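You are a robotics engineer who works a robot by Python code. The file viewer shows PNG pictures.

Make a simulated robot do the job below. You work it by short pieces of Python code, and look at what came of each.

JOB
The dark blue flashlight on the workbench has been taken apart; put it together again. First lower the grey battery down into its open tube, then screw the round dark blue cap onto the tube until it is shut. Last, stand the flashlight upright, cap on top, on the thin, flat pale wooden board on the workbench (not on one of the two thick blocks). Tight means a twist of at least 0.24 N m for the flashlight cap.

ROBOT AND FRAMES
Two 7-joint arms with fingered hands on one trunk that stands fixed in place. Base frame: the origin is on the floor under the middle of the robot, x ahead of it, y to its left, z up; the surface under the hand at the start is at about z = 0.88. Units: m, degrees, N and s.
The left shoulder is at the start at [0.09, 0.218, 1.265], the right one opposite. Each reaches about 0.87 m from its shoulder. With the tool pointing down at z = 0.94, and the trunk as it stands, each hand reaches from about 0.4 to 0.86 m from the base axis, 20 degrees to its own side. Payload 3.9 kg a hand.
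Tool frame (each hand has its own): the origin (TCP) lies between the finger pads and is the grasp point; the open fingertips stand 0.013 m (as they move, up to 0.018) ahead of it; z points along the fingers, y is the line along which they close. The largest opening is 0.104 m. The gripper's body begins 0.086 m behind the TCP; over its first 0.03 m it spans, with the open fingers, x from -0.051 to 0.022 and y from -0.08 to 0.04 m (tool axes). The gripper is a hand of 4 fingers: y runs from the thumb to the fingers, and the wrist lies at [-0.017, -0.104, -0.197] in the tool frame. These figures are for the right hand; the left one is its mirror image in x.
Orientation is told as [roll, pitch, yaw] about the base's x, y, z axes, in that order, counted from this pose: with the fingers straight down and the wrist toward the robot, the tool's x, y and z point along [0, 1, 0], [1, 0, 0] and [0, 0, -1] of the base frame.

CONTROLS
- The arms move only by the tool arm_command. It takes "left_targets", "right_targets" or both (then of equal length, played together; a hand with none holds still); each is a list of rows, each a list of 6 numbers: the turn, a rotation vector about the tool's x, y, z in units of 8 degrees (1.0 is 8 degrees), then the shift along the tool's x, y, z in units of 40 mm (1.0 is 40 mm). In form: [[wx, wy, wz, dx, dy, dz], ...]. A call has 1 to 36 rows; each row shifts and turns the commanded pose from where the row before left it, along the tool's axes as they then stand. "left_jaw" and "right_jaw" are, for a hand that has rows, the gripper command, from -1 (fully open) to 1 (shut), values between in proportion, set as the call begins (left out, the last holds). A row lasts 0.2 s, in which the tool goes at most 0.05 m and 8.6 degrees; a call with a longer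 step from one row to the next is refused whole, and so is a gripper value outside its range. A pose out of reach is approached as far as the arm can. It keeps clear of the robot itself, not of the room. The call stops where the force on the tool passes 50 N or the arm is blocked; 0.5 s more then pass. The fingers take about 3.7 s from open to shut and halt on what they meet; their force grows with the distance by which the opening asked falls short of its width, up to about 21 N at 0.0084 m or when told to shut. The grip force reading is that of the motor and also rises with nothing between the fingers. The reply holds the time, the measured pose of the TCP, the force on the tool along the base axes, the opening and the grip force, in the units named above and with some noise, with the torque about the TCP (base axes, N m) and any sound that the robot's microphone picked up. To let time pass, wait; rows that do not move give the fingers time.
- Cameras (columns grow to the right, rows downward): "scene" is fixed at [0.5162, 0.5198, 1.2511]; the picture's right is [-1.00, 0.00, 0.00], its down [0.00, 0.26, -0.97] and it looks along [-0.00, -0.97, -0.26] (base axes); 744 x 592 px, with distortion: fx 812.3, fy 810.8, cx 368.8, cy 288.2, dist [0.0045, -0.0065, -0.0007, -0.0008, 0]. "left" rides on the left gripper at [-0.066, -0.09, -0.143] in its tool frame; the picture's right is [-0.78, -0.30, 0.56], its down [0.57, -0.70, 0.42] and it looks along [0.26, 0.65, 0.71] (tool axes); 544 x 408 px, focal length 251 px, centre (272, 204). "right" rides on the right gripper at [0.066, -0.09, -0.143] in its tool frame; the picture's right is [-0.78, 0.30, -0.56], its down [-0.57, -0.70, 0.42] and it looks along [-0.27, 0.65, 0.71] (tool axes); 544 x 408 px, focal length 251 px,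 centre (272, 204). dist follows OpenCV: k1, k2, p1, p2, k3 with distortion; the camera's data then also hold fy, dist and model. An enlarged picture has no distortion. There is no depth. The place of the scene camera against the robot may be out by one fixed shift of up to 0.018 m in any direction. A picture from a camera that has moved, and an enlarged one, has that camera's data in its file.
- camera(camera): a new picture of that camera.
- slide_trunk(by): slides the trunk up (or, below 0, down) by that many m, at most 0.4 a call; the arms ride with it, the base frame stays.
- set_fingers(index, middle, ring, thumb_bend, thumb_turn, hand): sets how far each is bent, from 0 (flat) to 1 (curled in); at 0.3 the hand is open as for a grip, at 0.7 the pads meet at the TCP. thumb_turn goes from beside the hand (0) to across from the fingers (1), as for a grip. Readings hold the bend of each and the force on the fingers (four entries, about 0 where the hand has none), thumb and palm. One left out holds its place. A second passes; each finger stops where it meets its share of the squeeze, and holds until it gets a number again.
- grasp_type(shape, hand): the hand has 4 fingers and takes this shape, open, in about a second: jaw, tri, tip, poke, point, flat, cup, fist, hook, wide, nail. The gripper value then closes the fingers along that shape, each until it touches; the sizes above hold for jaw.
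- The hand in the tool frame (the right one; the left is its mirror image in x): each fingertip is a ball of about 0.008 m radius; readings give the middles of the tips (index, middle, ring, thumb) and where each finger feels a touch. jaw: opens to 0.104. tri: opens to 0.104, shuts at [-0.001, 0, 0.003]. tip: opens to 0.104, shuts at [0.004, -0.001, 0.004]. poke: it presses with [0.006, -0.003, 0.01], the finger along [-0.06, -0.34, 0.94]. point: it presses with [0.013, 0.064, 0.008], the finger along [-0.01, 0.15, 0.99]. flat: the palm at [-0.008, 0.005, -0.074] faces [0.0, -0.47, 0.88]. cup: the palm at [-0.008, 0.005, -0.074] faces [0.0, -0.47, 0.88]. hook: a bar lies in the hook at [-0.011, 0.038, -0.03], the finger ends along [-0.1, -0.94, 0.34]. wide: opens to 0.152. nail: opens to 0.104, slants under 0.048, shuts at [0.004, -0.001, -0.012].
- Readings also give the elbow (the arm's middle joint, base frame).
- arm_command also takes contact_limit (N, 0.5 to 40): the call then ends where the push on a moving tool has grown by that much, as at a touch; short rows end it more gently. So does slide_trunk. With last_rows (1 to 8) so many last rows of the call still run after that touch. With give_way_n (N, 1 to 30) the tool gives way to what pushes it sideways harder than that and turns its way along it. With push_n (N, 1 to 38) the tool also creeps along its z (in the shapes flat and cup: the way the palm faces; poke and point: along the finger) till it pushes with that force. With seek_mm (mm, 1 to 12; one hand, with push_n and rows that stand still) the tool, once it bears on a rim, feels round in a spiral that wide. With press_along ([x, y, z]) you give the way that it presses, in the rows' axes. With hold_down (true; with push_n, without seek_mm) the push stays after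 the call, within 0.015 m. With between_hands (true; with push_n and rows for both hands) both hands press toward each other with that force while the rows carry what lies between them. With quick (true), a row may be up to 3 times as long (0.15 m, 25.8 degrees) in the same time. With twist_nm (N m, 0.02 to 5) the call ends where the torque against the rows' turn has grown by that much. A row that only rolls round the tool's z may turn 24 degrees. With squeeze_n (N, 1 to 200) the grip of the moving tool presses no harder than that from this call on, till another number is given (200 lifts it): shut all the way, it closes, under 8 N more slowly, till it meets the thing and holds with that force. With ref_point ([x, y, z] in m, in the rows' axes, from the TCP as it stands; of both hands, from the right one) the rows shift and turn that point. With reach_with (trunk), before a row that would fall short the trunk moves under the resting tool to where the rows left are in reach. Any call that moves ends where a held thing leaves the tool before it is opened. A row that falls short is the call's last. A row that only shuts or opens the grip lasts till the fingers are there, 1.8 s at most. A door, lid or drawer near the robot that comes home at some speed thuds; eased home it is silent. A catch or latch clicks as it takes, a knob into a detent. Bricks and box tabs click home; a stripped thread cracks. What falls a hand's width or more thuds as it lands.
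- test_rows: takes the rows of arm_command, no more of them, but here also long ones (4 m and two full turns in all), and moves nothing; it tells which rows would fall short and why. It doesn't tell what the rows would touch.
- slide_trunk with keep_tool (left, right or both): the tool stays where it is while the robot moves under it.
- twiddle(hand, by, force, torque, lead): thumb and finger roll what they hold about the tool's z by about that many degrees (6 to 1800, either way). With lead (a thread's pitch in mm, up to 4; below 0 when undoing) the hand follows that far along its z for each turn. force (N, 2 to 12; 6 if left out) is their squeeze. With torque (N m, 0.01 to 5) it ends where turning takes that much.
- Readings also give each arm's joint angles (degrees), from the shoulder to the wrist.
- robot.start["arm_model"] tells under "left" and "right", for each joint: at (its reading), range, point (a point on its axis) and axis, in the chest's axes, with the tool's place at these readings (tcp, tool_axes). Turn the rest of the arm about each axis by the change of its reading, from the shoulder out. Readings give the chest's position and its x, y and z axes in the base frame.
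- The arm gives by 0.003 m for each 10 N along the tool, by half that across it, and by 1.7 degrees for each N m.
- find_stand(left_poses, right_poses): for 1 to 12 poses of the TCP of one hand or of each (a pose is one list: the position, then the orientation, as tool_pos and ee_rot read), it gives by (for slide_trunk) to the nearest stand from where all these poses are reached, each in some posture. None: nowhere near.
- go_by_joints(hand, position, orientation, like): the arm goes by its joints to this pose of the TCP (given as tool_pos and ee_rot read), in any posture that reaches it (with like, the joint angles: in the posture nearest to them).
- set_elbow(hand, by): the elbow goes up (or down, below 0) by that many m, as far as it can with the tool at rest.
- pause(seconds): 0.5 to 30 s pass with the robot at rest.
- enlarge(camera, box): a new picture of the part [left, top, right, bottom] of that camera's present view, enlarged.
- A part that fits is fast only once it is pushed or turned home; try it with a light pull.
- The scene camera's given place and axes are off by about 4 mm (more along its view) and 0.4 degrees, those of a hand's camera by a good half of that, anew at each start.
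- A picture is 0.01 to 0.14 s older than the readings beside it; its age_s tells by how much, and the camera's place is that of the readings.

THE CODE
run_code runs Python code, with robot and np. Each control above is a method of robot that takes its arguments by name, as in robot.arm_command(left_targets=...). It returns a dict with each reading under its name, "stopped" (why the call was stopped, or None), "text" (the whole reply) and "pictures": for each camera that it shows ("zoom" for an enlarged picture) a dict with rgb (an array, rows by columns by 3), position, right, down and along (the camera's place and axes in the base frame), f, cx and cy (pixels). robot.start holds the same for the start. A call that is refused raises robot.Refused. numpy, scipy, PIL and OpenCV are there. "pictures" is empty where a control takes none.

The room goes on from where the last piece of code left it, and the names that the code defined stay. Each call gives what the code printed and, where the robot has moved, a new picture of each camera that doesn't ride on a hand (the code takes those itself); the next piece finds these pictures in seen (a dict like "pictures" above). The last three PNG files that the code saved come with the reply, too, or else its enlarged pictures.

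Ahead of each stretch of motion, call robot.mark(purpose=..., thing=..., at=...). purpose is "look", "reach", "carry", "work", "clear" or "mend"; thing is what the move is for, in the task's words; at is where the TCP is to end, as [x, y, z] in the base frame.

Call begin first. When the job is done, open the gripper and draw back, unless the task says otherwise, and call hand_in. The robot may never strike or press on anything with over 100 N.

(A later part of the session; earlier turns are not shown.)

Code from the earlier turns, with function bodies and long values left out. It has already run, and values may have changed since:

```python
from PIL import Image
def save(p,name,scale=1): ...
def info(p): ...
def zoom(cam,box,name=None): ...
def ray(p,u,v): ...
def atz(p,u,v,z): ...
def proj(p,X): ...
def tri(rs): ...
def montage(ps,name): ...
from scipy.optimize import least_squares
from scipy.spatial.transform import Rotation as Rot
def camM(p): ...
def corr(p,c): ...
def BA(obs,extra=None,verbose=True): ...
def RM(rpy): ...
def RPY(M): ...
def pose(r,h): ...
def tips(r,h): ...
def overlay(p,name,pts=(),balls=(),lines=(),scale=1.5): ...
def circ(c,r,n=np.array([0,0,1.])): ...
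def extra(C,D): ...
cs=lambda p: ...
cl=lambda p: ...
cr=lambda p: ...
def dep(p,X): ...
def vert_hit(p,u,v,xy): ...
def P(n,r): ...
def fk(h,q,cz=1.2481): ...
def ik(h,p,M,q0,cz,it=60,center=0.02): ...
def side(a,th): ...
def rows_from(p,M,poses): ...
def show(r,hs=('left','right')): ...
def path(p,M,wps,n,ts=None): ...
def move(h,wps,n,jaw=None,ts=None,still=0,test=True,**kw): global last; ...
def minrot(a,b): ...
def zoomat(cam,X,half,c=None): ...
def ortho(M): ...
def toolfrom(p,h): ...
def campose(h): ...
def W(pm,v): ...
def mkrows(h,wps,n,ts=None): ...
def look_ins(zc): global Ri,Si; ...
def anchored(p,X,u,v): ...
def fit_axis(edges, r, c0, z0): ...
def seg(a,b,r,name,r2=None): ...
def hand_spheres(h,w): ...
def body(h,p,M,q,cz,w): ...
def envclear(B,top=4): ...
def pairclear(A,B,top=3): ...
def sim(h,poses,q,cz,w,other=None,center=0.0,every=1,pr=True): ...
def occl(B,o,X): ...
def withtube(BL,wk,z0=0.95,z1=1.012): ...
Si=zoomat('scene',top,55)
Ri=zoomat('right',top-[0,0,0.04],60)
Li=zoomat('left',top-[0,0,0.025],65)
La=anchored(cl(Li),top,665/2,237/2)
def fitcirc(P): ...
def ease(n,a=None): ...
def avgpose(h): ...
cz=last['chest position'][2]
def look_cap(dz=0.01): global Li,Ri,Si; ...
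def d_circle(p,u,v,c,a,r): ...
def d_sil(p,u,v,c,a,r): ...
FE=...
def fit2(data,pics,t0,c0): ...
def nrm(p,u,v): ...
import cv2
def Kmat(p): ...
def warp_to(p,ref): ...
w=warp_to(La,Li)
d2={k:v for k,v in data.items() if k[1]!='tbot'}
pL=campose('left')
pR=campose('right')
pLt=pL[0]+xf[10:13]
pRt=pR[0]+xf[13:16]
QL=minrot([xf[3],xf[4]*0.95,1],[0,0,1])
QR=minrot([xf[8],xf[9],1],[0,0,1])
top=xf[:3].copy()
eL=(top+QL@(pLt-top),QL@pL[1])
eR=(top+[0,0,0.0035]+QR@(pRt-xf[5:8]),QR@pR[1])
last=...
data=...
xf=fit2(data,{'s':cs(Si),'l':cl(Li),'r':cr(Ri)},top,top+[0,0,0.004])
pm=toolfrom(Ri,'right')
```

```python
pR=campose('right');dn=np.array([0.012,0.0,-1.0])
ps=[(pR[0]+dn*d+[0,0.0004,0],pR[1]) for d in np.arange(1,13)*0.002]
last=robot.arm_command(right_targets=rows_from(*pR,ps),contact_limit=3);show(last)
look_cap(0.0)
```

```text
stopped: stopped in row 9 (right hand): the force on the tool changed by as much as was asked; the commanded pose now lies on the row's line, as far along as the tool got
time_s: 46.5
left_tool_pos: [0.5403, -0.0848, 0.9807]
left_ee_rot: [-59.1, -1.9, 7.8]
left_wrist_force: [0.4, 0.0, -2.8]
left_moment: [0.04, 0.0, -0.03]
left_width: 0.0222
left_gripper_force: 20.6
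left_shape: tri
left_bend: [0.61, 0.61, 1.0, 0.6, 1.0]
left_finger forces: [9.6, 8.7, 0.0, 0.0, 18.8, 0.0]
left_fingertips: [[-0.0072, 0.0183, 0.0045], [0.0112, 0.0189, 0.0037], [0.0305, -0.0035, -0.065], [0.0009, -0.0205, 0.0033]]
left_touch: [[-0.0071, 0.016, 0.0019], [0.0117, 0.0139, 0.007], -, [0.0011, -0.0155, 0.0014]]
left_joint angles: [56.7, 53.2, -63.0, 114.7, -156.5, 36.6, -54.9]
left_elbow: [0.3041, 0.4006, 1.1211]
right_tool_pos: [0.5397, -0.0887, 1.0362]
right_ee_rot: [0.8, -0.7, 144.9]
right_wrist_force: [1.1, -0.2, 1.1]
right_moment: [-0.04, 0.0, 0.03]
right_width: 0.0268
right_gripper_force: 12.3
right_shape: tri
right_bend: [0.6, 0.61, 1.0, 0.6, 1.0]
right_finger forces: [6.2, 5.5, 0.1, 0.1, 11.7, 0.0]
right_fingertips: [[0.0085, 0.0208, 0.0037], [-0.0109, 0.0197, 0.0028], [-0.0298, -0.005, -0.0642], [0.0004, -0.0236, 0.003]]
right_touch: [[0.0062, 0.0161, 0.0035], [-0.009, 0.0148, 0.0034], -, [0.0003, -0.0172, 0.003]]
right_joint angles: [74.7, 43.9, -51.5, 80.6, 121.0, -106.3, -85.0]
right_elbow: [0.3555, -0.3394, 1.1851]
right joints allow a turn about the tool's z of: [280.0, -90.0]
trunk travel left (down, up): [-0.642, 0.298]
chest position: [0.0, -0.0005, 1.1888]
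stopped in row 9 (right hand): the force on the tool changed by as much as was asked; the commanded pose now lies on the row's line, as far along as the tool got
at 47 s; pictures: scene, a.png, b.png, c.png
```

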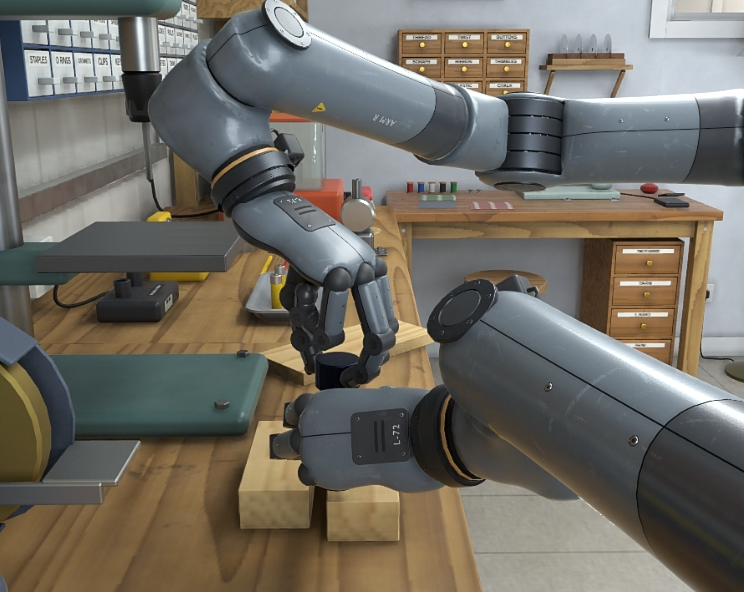

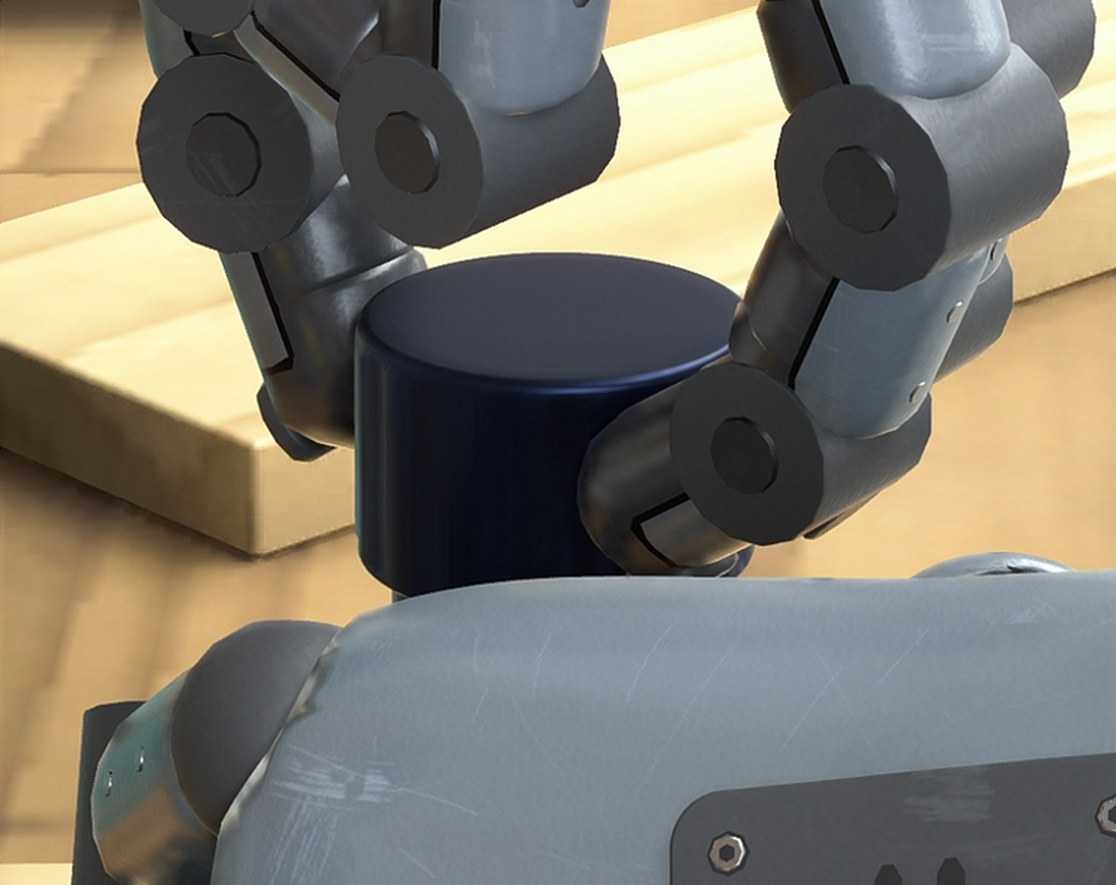

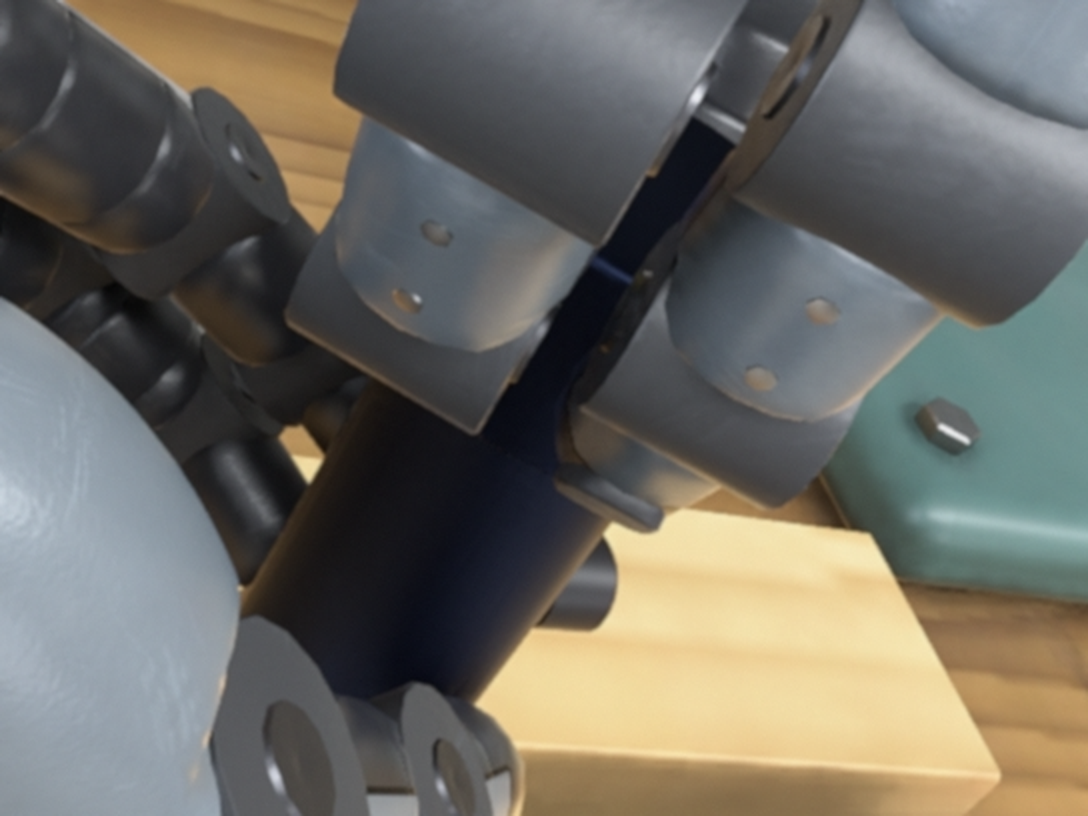

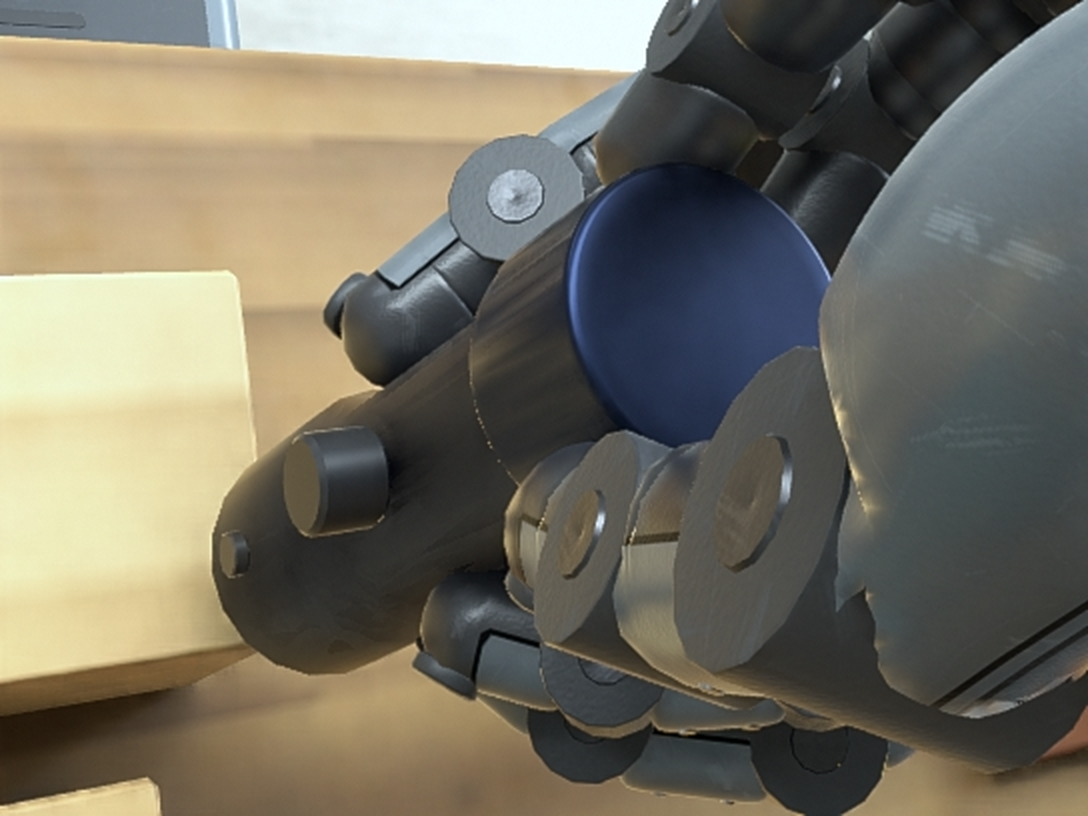

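```python
def turn_rows(deg,n,axis_w=np.array([0.01,0,-1.0]),dz=0.0):
    pR=avgpose('right');ax=pR[1].T@axis_w;ax/=np.linalg.norm(ax)
    s=np.diff(np.r_[0,ease(n,1.5/n)]);return [[float(v) for v in np.r_[ax*deg*k/8,ax*dz*k/0.04]] for k in s]
pR=avgpose('right');BL=body('left',*avgpose('left'),last['left_joint angles'],cz,0.025)
sim('right',[(pR[0]-[0,0,0.002],RM([0,0,y])) for y in range(145,-26,-17)],last['right_joint angles'],cz,0.028,other=BL)
robot.mark(purpose='work',thing='dark blue cap',at=[float(pR[0][0]),float(pR[0][1]),1.033])
rows=turn_rows(170,22);print(max(np.linalg.norm(r[:3]) for r in rows)*8)
last=robot.arm_command(right_targets=rows,ref_point=[-0.0008,0.0002,0.006],push_n=3,twist_nm=0.18);show(last)
look_cap(0.0)
```

```text
0 [ 0.539 -0.089  1.034] [  74.   44.  -51.   81.  120. -106.  -85.] 0.0 [(105, 'B', 'index'), (106, 'A', 'thumb'), (115, 'guard', 'flange')] [(('middle', 'thumb'), 14)]
1 [ 0.539 -0.089  1.034] [ 72.  50. -50.  88. 120. -95. -72.] 0.0 [(105, 'B', 'index'), (106, 'A', 'thumb'), (130, 'guard', 'palm')] [(('middle', 'thumb'), 17)]
2 [ 0.539 -0.089  1.034] [ 69.  56. -50.  96. 118. -84. -57.] 0.0 [(105, 'B', 'index'), (107, 'A', 'thumb'), (127, 'rest', 'ring')] [(('middle', 'index'), 15)]
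3 [ 0.539 -0.089  1.034] [ 67.  62. -51. 105. 113. -72. -40.] 0.0 [(106, 'B', 'thumb'), (108, 'A', 'thumb'), (120, 'rest', 'ring')] [(('middle', 'index'), 10)]
4 [ 0.539 -0.089  1.034] [ 66.  68. -53. 113. 105. -62. -20.] 0.0 [(105, 'B', 'middle'), (110, 'A', 'thumb'), (116, 'rest', 'ring')] [(('middle', 'index'), 8)]
5 [ 0.539 -0.089  1.034] [ 67.  72. -57. 121.  91. -56.   4.] 0.0 [(105, 'B', 'middle'), (108, 'A', 'middle'), (116, 'rest', 'middle')] [(('middle', 'index'), 10)]
6 [ 0.539 -0.089  1.034] [ 67.  74. -60. 127.  76. -57.  30.] 0.0 [(105, 'B', 'middle'), (107, 'A', 'middle'), (113, 'rest', 'middle')] [(('index', 'index'), 11)]
7 [ 0.539 -0.089  1.034] [ 68.  72. -62. 130.  63. -64.  53.] 0.0 [(105, 'A', 'middle'), (105, 'B', 'middle'), (114, 'rest', 'middle')] [(('index', 'index'), 10)]
8 [ 0.539 -0.089  1.034] [ 69.  68. -64. 131.  55. -76.  73.] 0.0 [(105, 'A', 'middle'), (105, 'B', 'middle'), (119, 'rest', 'middle')] [(('index', 'index'), 12)]
9 [ 0.539 -0.089  1.034] [ 72.  63. -66. 130.  52. -89.  90.] 0.0 [(104, 'A', 'middle'), (105, 'B', 'middle'), (121, 'rest', 'index')] [(('index', 'index'), 15)]
10 [ 0.539 -0.089  1.034] [  74.   57.  -67.  126.   53. -101.  106.] 0.0 [(104, 'B', 'middle'), (105, 'A', 'middle'), (124, 'rest', 'index')] [(('index', 'index'), 19)]
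8.279052241371591
stopped: None
time_s: 51.3
left_tool_pos: [0.5403, -0.0849, 0.9802]
left_ee_rot: [-59.2, -2.0, 7.7]
left_wrist_force: [-1.0, -0.6, -4.3]
left_moment: [-0.02, -0.04, -0.01]
left_width: 0.0227
left_gripper_force: 21.0
left_shape: tri
left_bend: [0.61, 0.62, 1.0, 0.6, 1.0]
left_finger forces: [9.6, 9.5, 0.1, 0.1, 18.9, 0.1]
left_fingertips: [[-0.0072, 0.0183, 0.0045], [0.0112, 0.0189, 0.0037], [0.0305, -0.0035, -0.065], [0.0001, -0.0207, 0.0031]]
left_touch: [[-0.0071, 0.0154, 0.0022], [0.0124, 0.0138, 0.0054], -, [0.0015, -0.0162, 0.0011]]
left_joint angles: [56.6, 53.1, -63.0, 114.7, -156.5, 36.5, -54.9]
left_elbow: [0.3041, 0.4006, 1.1211]
right_tool_pos: [0.5388, -0.087, 1.0338]
right_ee_rot: [1.4, -1.9, -25.4]
right_wrist_force: [1.0, 1.3, 2.9]
right_moment: [-0.03, -0.02, 0.05]
right_width: 0.0263
right_gripper_force: 11.9
right_shape: tri
right_bend: [0.6, 0.61, 1.0, 0.6, 1.0]
right_finger forces: [6.8, 5.4, 0.0, 0.0, 11.3, 0.0]
right_fingertips: [[0.0085, 0.0208, 0.0037], [-0.0106, 0.0196, 0.0045], [-0.0298, -0.005, -0.0642], [0.0004, -0.0236, 0.003]]
right_touch: [[0.0069, 0.0165, 0.0044], [-0.0085, 0.0154, 0.0027], -, [0.0001, -0.0164, 0.0029]]
right_joint angles: [67.1, 54.0, -62.3, 127.4, 46.5, -104.9, 104.3]
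right_elbow: [0.3214, -0.3882, 1.166]
right joints allow a turn about the tool's z of: [70.0, -260.0]
trunk travel left (down, up): [-0.642, 0.298]
chest position: [0.0001, -0.0004, 1.1888]
at 51 s; pictures: scene, a.png, b.png, c.png
```

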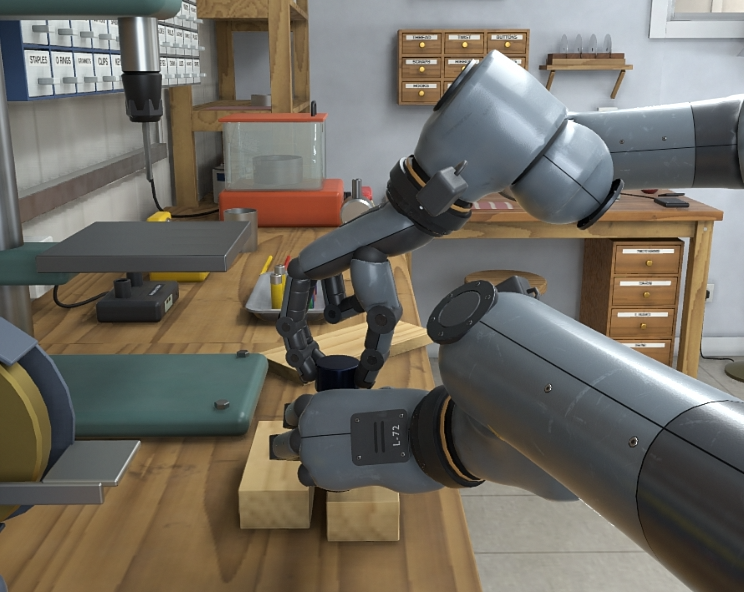

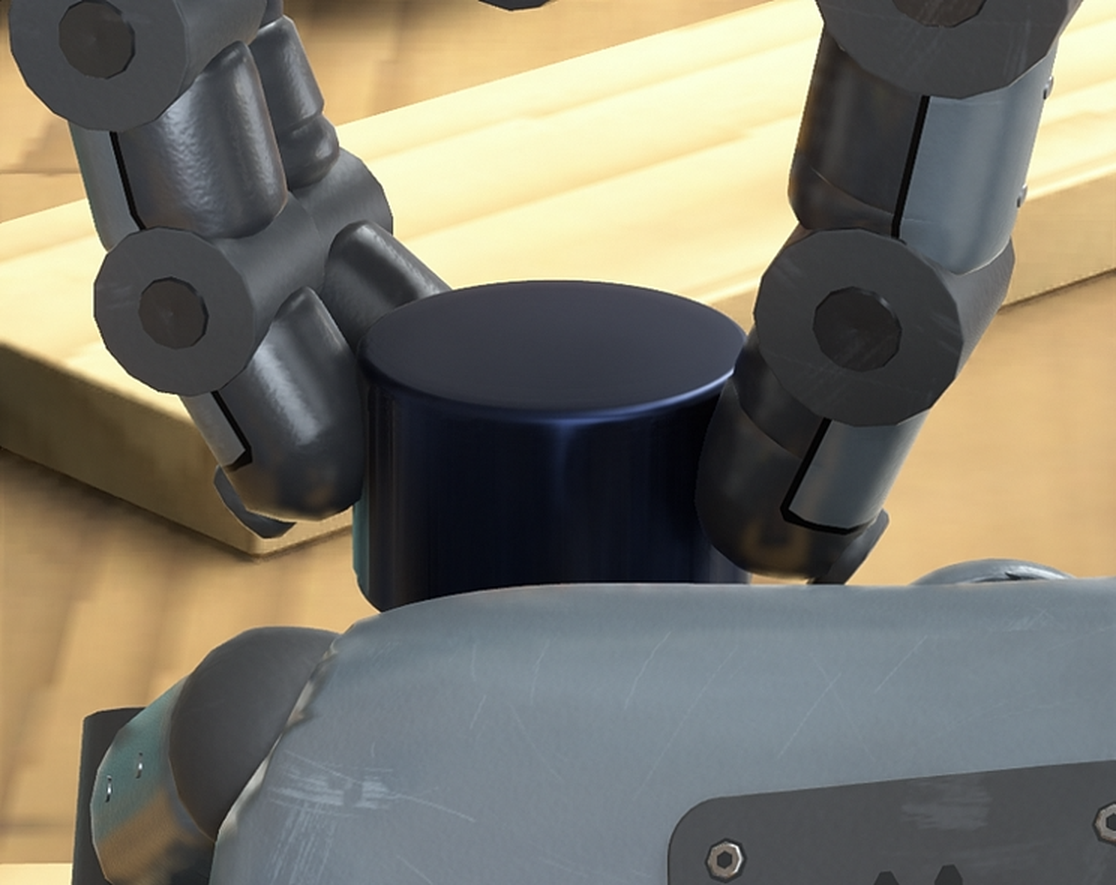

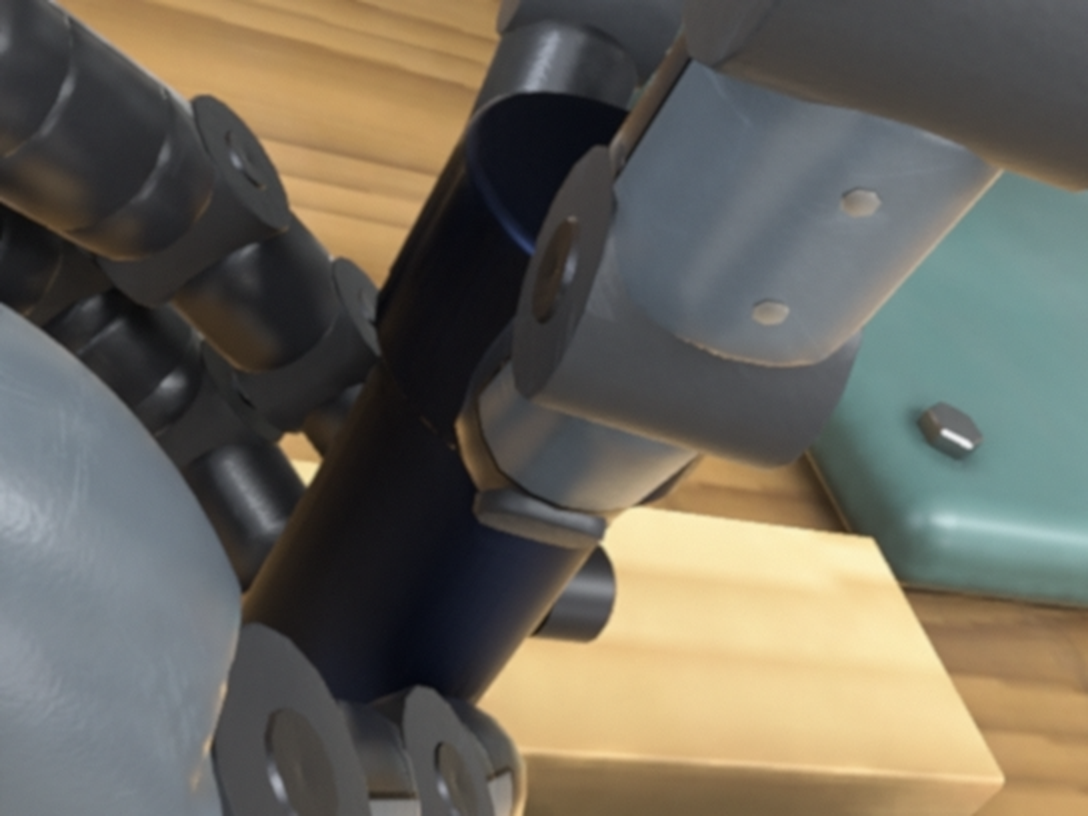

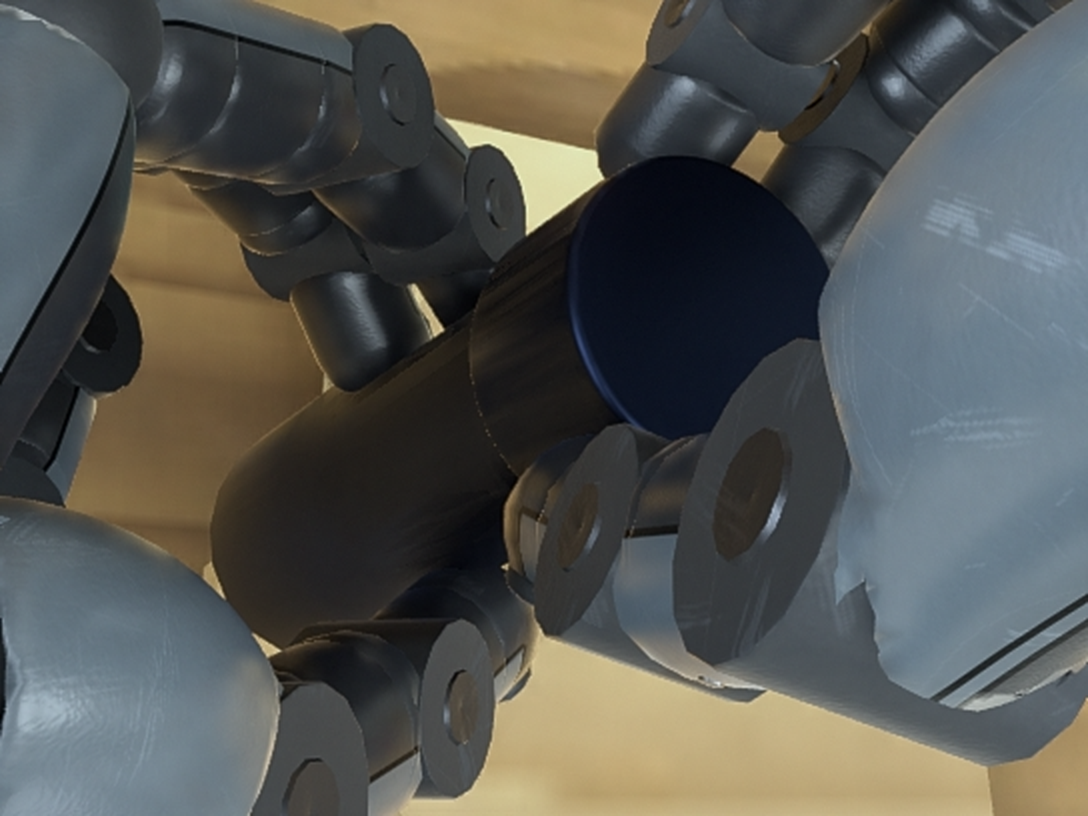

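```python
data={('s','ctop'):[(420,296),(480,285),(555,280),(630,285),(690,299),(730,320)],('s','chi'):[(400,389),(470,411),(555,418),(640,412),(710,388)],
('s','csil'):[(358,360),(353,560),(751,578)],('s','cbot'):[(362,592),(380,610)],
('l','tsil'):[(368,378),(320,465),(246,600),(598,548),(540,625),(478,700)],('l','csil'):[(460,145),(400,255)],('l','ctop'):[(490,103),(540,92),(590,99),(625,111)],('l','chi'):[(472,160),(490,205),(530,250)],
('l','cbot'):[(380,345),(395,385),(422,420),(452,447)],
('r','tsil'):[(472,312),(420,350),(370,385),(480,560)][:3],('r','tbot'):[(225,478),(211,530),(218,582),(250,626)],
('r','ctop'):[(680,155),(730,165),(780,200),(820,252)],('r','chi'):[(572,305),(590,362),(620,405)],('r','cbot'):[(483,290),(471,335),(472,386),(488,436),(515,472)],('r','csil'):[(590,187),(505,252)]}
def fit1(data,pics,c0,ov=0.010):
    sc={'s':1.5,'l':2,'r':2}
    def f(x):
        a=np.r_[x[3:5],1]/np.linalg.norm(np.r_[x[3:5],1]);ob=[(x[0:3]+a*x[5],a),(x[0:3],a)];res=[]
        for (k,fe),pts in data.items():
            q=dict(pics[k])
            if k!='s': q['position']=q['position']+(x[6:9] if k=='l' else x[9:12])
            i,z,r=FE[fe];c,a=ob[i]
            for u,v in pts: res.append((d_sil(q,u/sc[k],v/sc[k],c,a,r) if z is None else d_circle(q,u/sc[k],v/sc[k],c+a*z,a,r))/0.00025)
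        return np.r_[res,x[6:12]/0.0015,(x[5]-ov)/0.005]
    s=least_squares(f,np.r_[c0,0,0,ov,np.zeros(6)],x_scale=np.r_[[1e-3]*3,1e-2,1e-2,[1e-3]*7],loss='soft_l1');x=s.x
    print('rms',np.sqrt((s.fun**2).mean()).round(2),'cap bottom',x[:3],np.degrees(x[3:5]),'overlap',x[5],'cam',x[6:]*1000);return x
x1=fit1(data,{'s':cs(Si),'l':cl(Li),'r':cr(Ri)},top-[0,0,0.012]);Li_s1=Li
pR=campose('right');pRt=pR[0]+x1[9:12];ax=np.r_[x1[3:5],1];ax/=np.linalg.norm(ax)
M2=minrot(-pR[1][:,2],ax)@pR[1];p2=x1[:3]+ax*0.0175;print(pRt,p2)
BL=body('left',*avgpose('left'),last['left_joint angles'],cz,0.025)
ps=[(p2,M2@Rot.from_euler('z',-d,degrees=True).as_matrix()) for d in 170*ease(11,0.2)]
sim('right',ps,last['right_joint angles'],cz,0.046,other=BL)
```

```text
rms 0.74 cap bottom [ 0.5392 -0.0869  1.0183] [-0.7951 -0.6746] overlap 0.010532442956842922 cam [ 0.407  -1.9755 -1.184  -0.3134  1.4254  0.2181]
[ 0.5387 -0.0865  1.0344] [ 0.5389 -0.0871  1.0358]
0 [ 0.539 -0.087  1.036] [  67.   56.  -61.  127.   48. -102.   99.] 0.0 [(106, 'A', 'middle'), (107, 'B', 'middle'), (119, 'rest', 'index')] [(('thumb', 'thumb'), 18)]
1 [ 0.539 -0.087  1.036] [ 65.  60. -60. 130.  49. -92.  87.] 0.0 [(106, 'A', 'middle'), (107, 'B', 'thumb'), (116, 'rest', 'index')] [(('index', 'index'), 15)]
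2 [ 0.539 -0.087  1.036] [ 62.  66. -57. 131.  53. -77.  68.] 0.0 [(107, 'A', 'middle'), (107, 'B', 'thumb'), (112, 'rest', 'middle')] [(('index', 'index'), 9)]
3 [ 0.539 -0.087  1.036] [ 61.  70. -54. 129.  63. -65.  45.] 0.0 [(107, 'B', 'thumb'), (107, 'rest', 'middle'), (109, 'A', 'middle')] [(('index', 'index'), 6)]
4 [ 0.539 -0.087  1.036] [ 61.  71. -52. 125.  80. -58.  18.] 0.0 [(107, 'B', 'thumb'), (109, 'rest', 'middle'), (112, 'A', 'middle')] [(('index', 'index'), 7)]
5 [ 0.539 -0.087  1.036] [ 62.  69. -50. 118.  97. -61. -10.] 0.0 [(107, 'B', 'thumb'), (113, 'A', 'thumb'), (116, 'rest', 'middle')] [(('middle', 'index'), 5)]
6 [ 0.539 -0.087  1.036] [ 64.  63. -48. 109. 109. -70. -34.] 0.0 [(107, 'B', 'thumb'), (110, 'A', 'thumb'), (120, 'rest', 'ring')] [(('middle', 'index'), 6)]
7 [ 0.539 -0.087  1.036] [ 66.  57. -47.  99. 116. -82. -54.] 0.0 [(107, 'B', 'thumb'), (109, 'A', 'thumb'), (127, 'rest', 'ring')] [(('middle', 'palm'), 9)]
8 [ 0.539 -0.087  1.036] [ 70.  50. -48.  90. 119. -94. -70.] 0.0 [(108, 'A', 'thumb'), (108, 'B', 'index'), (133, 'guard', 'palm')] [(('middle', 'thumb'), 12)]
9 [ 0.539 -0.087  1.036] [  72.   46.  -49.   84.  119. -103.  -81.] 0.0 [(107, 'B', 'index'), (108, 'A', 'thumb'), (122, 'guard', 'flange')] [(('middle', 'thumb'), 10)]
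10 [ 0.539 -0.087  1.036] [  73.   44.  -49.   83.  119. -106.  -85.] 0.0 [(106, 'B', 'index'), (108, 'A', 'thumb'), (118, 'guard', 'flange')] [(('middle', 'thumb'), 10)]
at 51 s; pictures: none, as the robot has not moved
```

```python
ax=np.array([-0.016,-0.004,1]);ax/=np.linalg.norm(ax)
M2=minrot(-pR[1][:,2],ax)@pR[1];p2=x1[:3]+ax*0.017
Rz=lambda d:Rot.from_euler('z',d,degrees=True).as_matrix()
rows=[[0.]*6]+rows_from(pRt,pR[1],[(p2,M2@Rz(-7))])+[[0,0,-d/8,0,0,0] for d in(14,19,21,21,21,21,20,16,10)]
print(robot.test_rows(right_targets=rows)['text'])
last=robot.arm_command(right_targets=rows,right_jaw=0.14);show(last)
look_cap(0.0)
pmR=toolfrom(Ri,'right');overlay(cr(Ri),'c.png',lines=[circ(W(pmR,[-0.0008,0.0002,-0.0047]),0.0172,pmR[1][:,2])],scale=2)
```

```text
every row is in reach
right fingertips at the last pose, as now bent (base frame): [[0.516, -0.084, 1.029], [0.528, -0.068, 1.03], [0.558, -0.066, 1.098], [0.557, -0.102, 1.031]]
stopped: None
time_s: 55.0
left_tool_pos: [0.5403, -0.0848, 0.9809]
left_ee_rot: [-59.2, -2.0, 7.9]
left_wrist_force: [-0.5, 0.2, -1.4]
left_moment: [-0.03, -0.02, -0.03]
left_width: 0.0228
left_gripper_force: 21.2
left_shape: tri
left_bend: [0.61, 0.62, 1.0, 0.6, 1.0]
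left_finger forces: [10.1, 8.6, 0.0, 0.0, 18.6, 0.0]
left_fingertips: [[-0.0072, 0.0183, 0.0045], [0.0112, 0.0189, 0.0037], [0.0305, -0.0035, -0.065], [-0.0014, -0.0212, 0.0028]]
left_touch: [[-0.0068, 0.0145, 0.0028], [0.012, 0.0145, 0.0051], -, [0.0002, -0.016, 0.0011]]
left_joint angles: [56.8, 53.2, -62.9, 114.8, -156.3, 36.6, -54.9]
left_elbow: [0.3041, 0.4006, 1.1211]
right_tool_pos: [0.5381, -0.0879, 1.0329]
right_ee_rot: [-0.7, 0.2, 144.8]
right_wrist_force: [-0.3, -0.1, 0.5]
right_moment: [0.01, 0.0, 0.0]
right_width: 0.0446
right_gripper_force: 0.1
right_shape: tri
right_bend: [0.53, 0.53, 0.95, 0.53, 1.0]
right_finger forces: [0.1, 0.0, 0.1, 0.1, 0.1, 0.0]
right_fingertips: [[0.0102, 0.0299, 0.0035], [-0.0114, 0.0296, 0.0042], [-0.0295, -0.0064, -0.0547], [-0.0002, -0.0303, 0.0033]]
right_joint angles: [72.6, 44.1, -49.1, 82.7, 118.9, -105.8, -84.7]
right_elbow: [0.3506, -0.34, 1.1734]
right joints allow a turn about the tool's z of: [240.0, -90.0]
trunk travel left (down, up): [-0.642, 0.298]
chest position: [0.001, -0.0002, 1.1873]
at 55 s; pictures: scene, a.png, b.png, c.png
```

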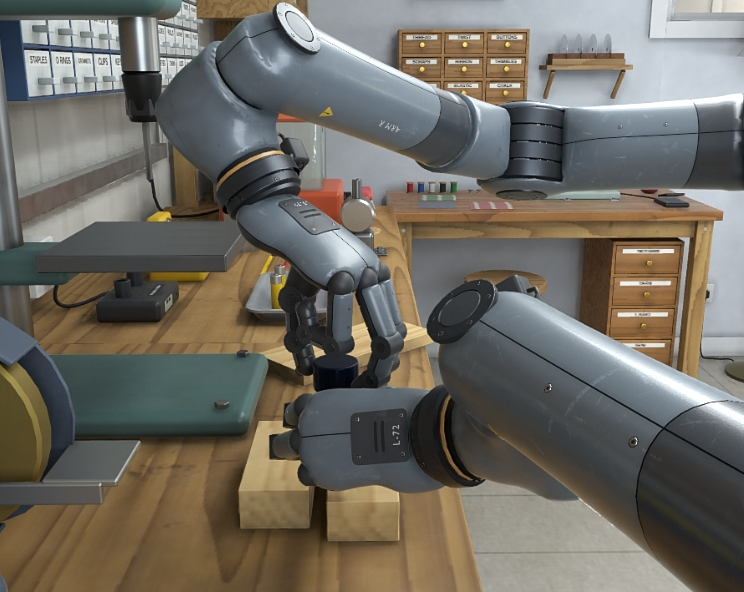

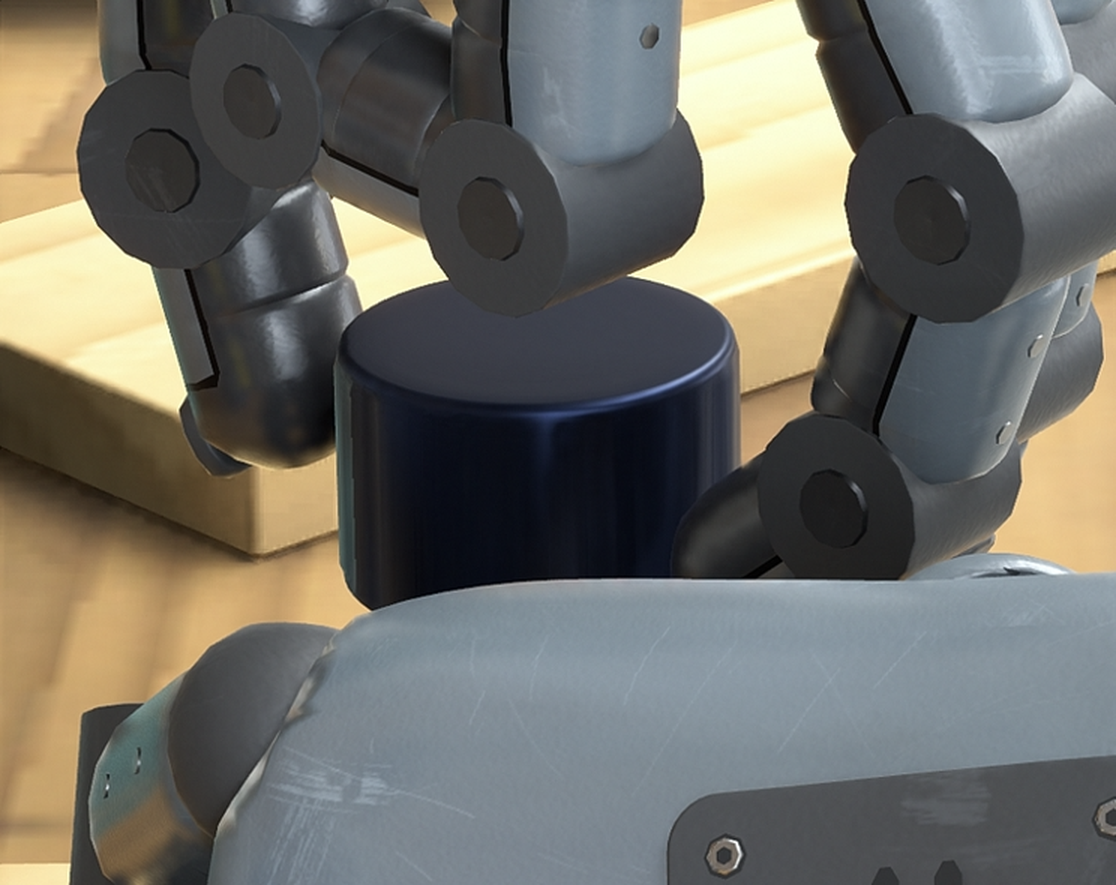

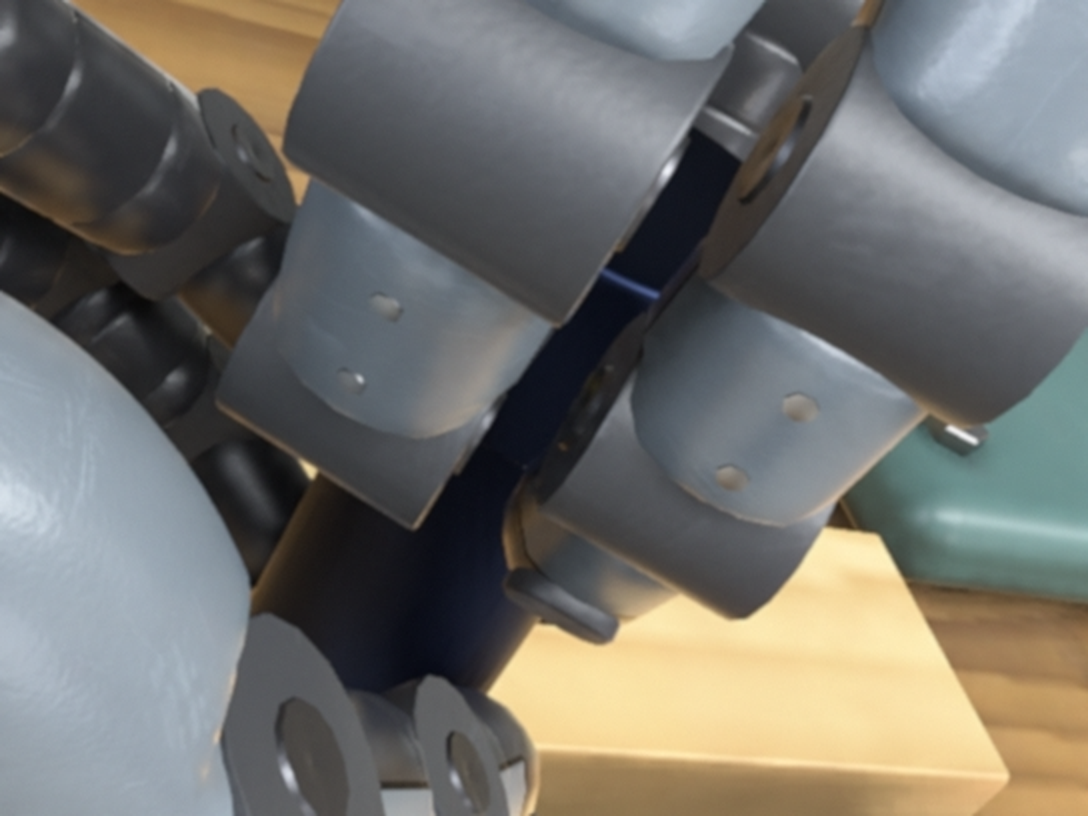

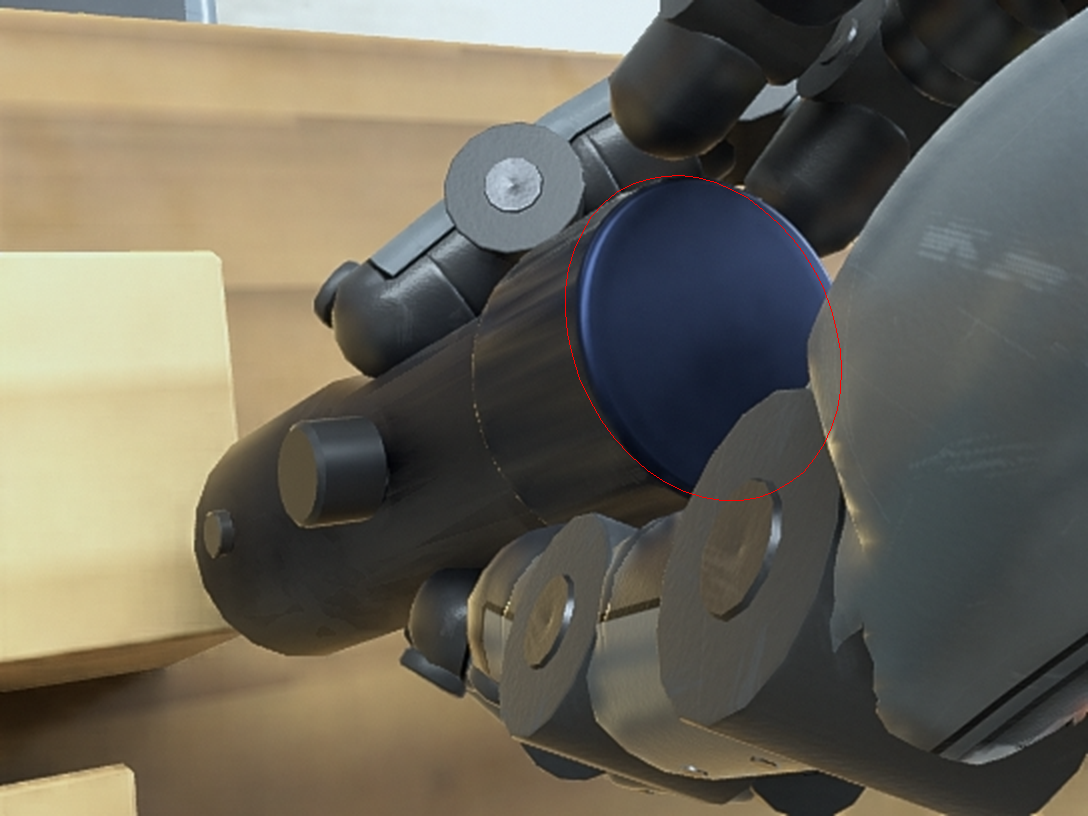

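```python
data={('s','ctop'):[(370,308),(410,289),(440,281),(640,278),(690,294),(720,314)],('s','chi'):[(385,385),(455,407),(540,413),(625,405),(695,380)],
('s','csil'):[(336,360),(339,560),(739,350),(741,460)],('s','cbot'):[(348,590),(370,611)],
('r','tsil'):[(478,316),(430,344),(378,376),(480,575)][:3],('r','tbot'):[(210,474),(194,525),(201,582),(235,630),(285,654)],
('r','ctop'):[(690,176),(740,188),(790,224),(825,275)],('r','chi'):[(610,222),(587,275),(586,335),(604,395),(640,450),(680,483)],('r','cbot'):[(486,305),(473,350),(474,405),(492,460),(520,500),(545,522)],('r','csil'):[(605,205),(520,262),(680,505),(630,520)][:2],
('l','chi'):[(605,272),(657,295)],('l','cbot'):[(490,452),(525,465)],('l','tsil'):[(315,478),(254,590),(535,622),(488,692)]}
x1=fit1(data,{'s':cs(Si),'l':cl(Li),'r':cr(Ri)},x1[:3])
pR=toolfrom(Ri,'right');pRt=pR[0]+x1[9:12];ax=np.r_[x1[3:5],1];ax/=np.linalg.norm(ax)
cin=pR[1].T@(x1[:3]+ax*0.0125-pRt);print('cap mid in tool',cin,'axis in tool',np.degrees(pR[1].T@ax))
```

```text
rms 0.96 cap bottom [ 0.5403 -0.0862  1.0194] [0.2144 1.0264] overlap 0.008751335118689588 cam [ 0.2597 -2.2366 -1.8307  0.1717  1.7047  0.31  ]
cap mid in tool [-0.0015 -0.0005  0.0022] axis in tool [ -1.649    0.2114 -57.2717]
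at 55 s; pictures: none, as the robot has not moved
```

```python
ax2=ax*0.75-pR[1][:,2]*0.25;M2=minrot(-pR[1][:,2],ax2)@pR[1]
rows=rows_from(pRt,pR[1],[(pRt+pR[1]@np.array([-0.0007,-0.0004,-0.0012]),M2)])+[[0.]*6]*5
last=robot.arm_command(right_targets=rows,right_jaw=1,squeeze_n=200);show(last,['right']);print(last['left_wrist_force'],last['left_moment'])
if last['right_finger forces'][4]>12:
    rows=[[0,0,d/8,0,0,0] for d in [4]+[8]*20+[6]]
    last=robot.arm_command(right_targets=rows,ref_point=[-0.0008,0.0,0.004],push_n=2.5,twist_nm=0.15);show(last)
look_cap(0.0)
```

```text
stopped: None
time_s: 56.7
right_tool_pos: [0.539, -0.0882, 1.0338]
right_ee_rot: [0.9, 0.4, 144.9]
right_wrist_force: [-0.9, -0.2, -0.3]
right_mean force: [-0.58, 0.04, -0.04]
right_moment: [0.01, -0.01, 0.0]
right_width: 0.0265
right_gripper_force: 20.9
right_shape: tri
right_bend: [0.6, 0.6, 0.99, 0.6, 1.0]
right_finger forces: [10.5, 10.3, 0.0, 0.0, 19.3, 0.0]
right_fingertips: [[0.0092, 0.0211, 0.0036], [-0.0106, 0.0208, 0.004], [-0.0299, -0.0073, -0.0601], [-0.0008, -0.0218, 0.0018]]
right_touch: [[0.0055, 0.0165, 0.0033], [-0.0093, 0.0161, 0.0033], -, [-0.0007, -0.0171, 0.0022]]
right_joint angles: [74.3, 43.7, -51.3, 81.2, 119.7, -106.1, -84.7]
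right_elbow: [0.3524, -0.3409, 1.1868]
right joints allow a turn about the tool's z of: [240.0, -90.0]
trunk travel left (down, up): [-0.642, 0.298]
chest position: [0.0006, 0.0014, 1.1898]
[0.0, -0.4, -0.7] [-0.03, 0.01, 0.02]
stopped: stopped in row 15 (right hand): the torque grew by the amount asked; the commanded pose is now the measured one
time_s: 60.2
left_tool_pos: [0.5392, -0.0865, 0.9782]
left_ee_rot: [-59.1, -1.6, 7.1]
left_wrist_force: [0.5, -0.9, -1.5]
left_moment: [0.0, 0.04, -0.18]
left_width: 0.023
left_gripper_force: 21.2
left_shape: tri
left_bend: [0.61, 0.61, 1.0, 0.6, 1.0]
left_finger forces: [11.1, 10.1, 0.0, 0.1, 17.9, 0.0]
left_fingertips: [[-0.0089, 0.0188, 0.0037], [0.0113, 0.0194, 0.0045], [0.0305, -0.0035, -0.065], [0.0019, -0.0205, 0.0023]]
left_touch: [[-0.0068, 0.0152, 0.0021], [0.0105, 0.0152, 0.0051], -, [0.0025, -0.0136, 0.0022]]
left_joint angles: [57.1, 53.2, -63.6, 114.2, -155.5, 35.5, -55.5]
left_elbow: [0.3039, 0.3969, 1.123]
right_tool_pos: [0.5385, -0.0854, 1.0311]
right_ee_rot: [-0.5, 0.5, 38.5]
right_wrist_force: [-1.7, 1.1, -0.4]
right_moment: [0.05, 0.05, 0.19]
right_width: 0.0253
right_gripper_force: 20.6
right_shape: tri
right_bend: [0.61, 0.61, 1.0, 0.6, 1.0]
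right_finger forces: [11.0, 7.7, 0.0, 0.0, 17.3, 0.1]
right_fingertips: [[0.0096, 0.0205, 0.0041], [-0.0111, 0.0194, 0.0028], [-0.0299, -0.0041, -0.0648], [-0.0005, -0.0233, 0.0021]]
right_touch: [[0.0069, 0.0146, 0.0045], [-0.0087, 0.0155, 0.0034], -, [-0.0019, -0.0175, 0.0031]]
right_joint angles: [61.6, 69.9, -55.0, 127.4, 68.9, -62.6, 35.4]
right_elbow: [0.2706, -0.4481, 1.1866]
right joints allow a turn about the tool's z of: [170.0, -200.0]
trunk travel left (down, up): [-0.642, 0.298]
chest position: [0.0008, 0.0011, 1.1898]
stopped in row 15 (right hand): the torque grew by the amount asked; the commanded pose is now the measured one
at 60 s; pictures: scene, a.png, b.png, c.png
```

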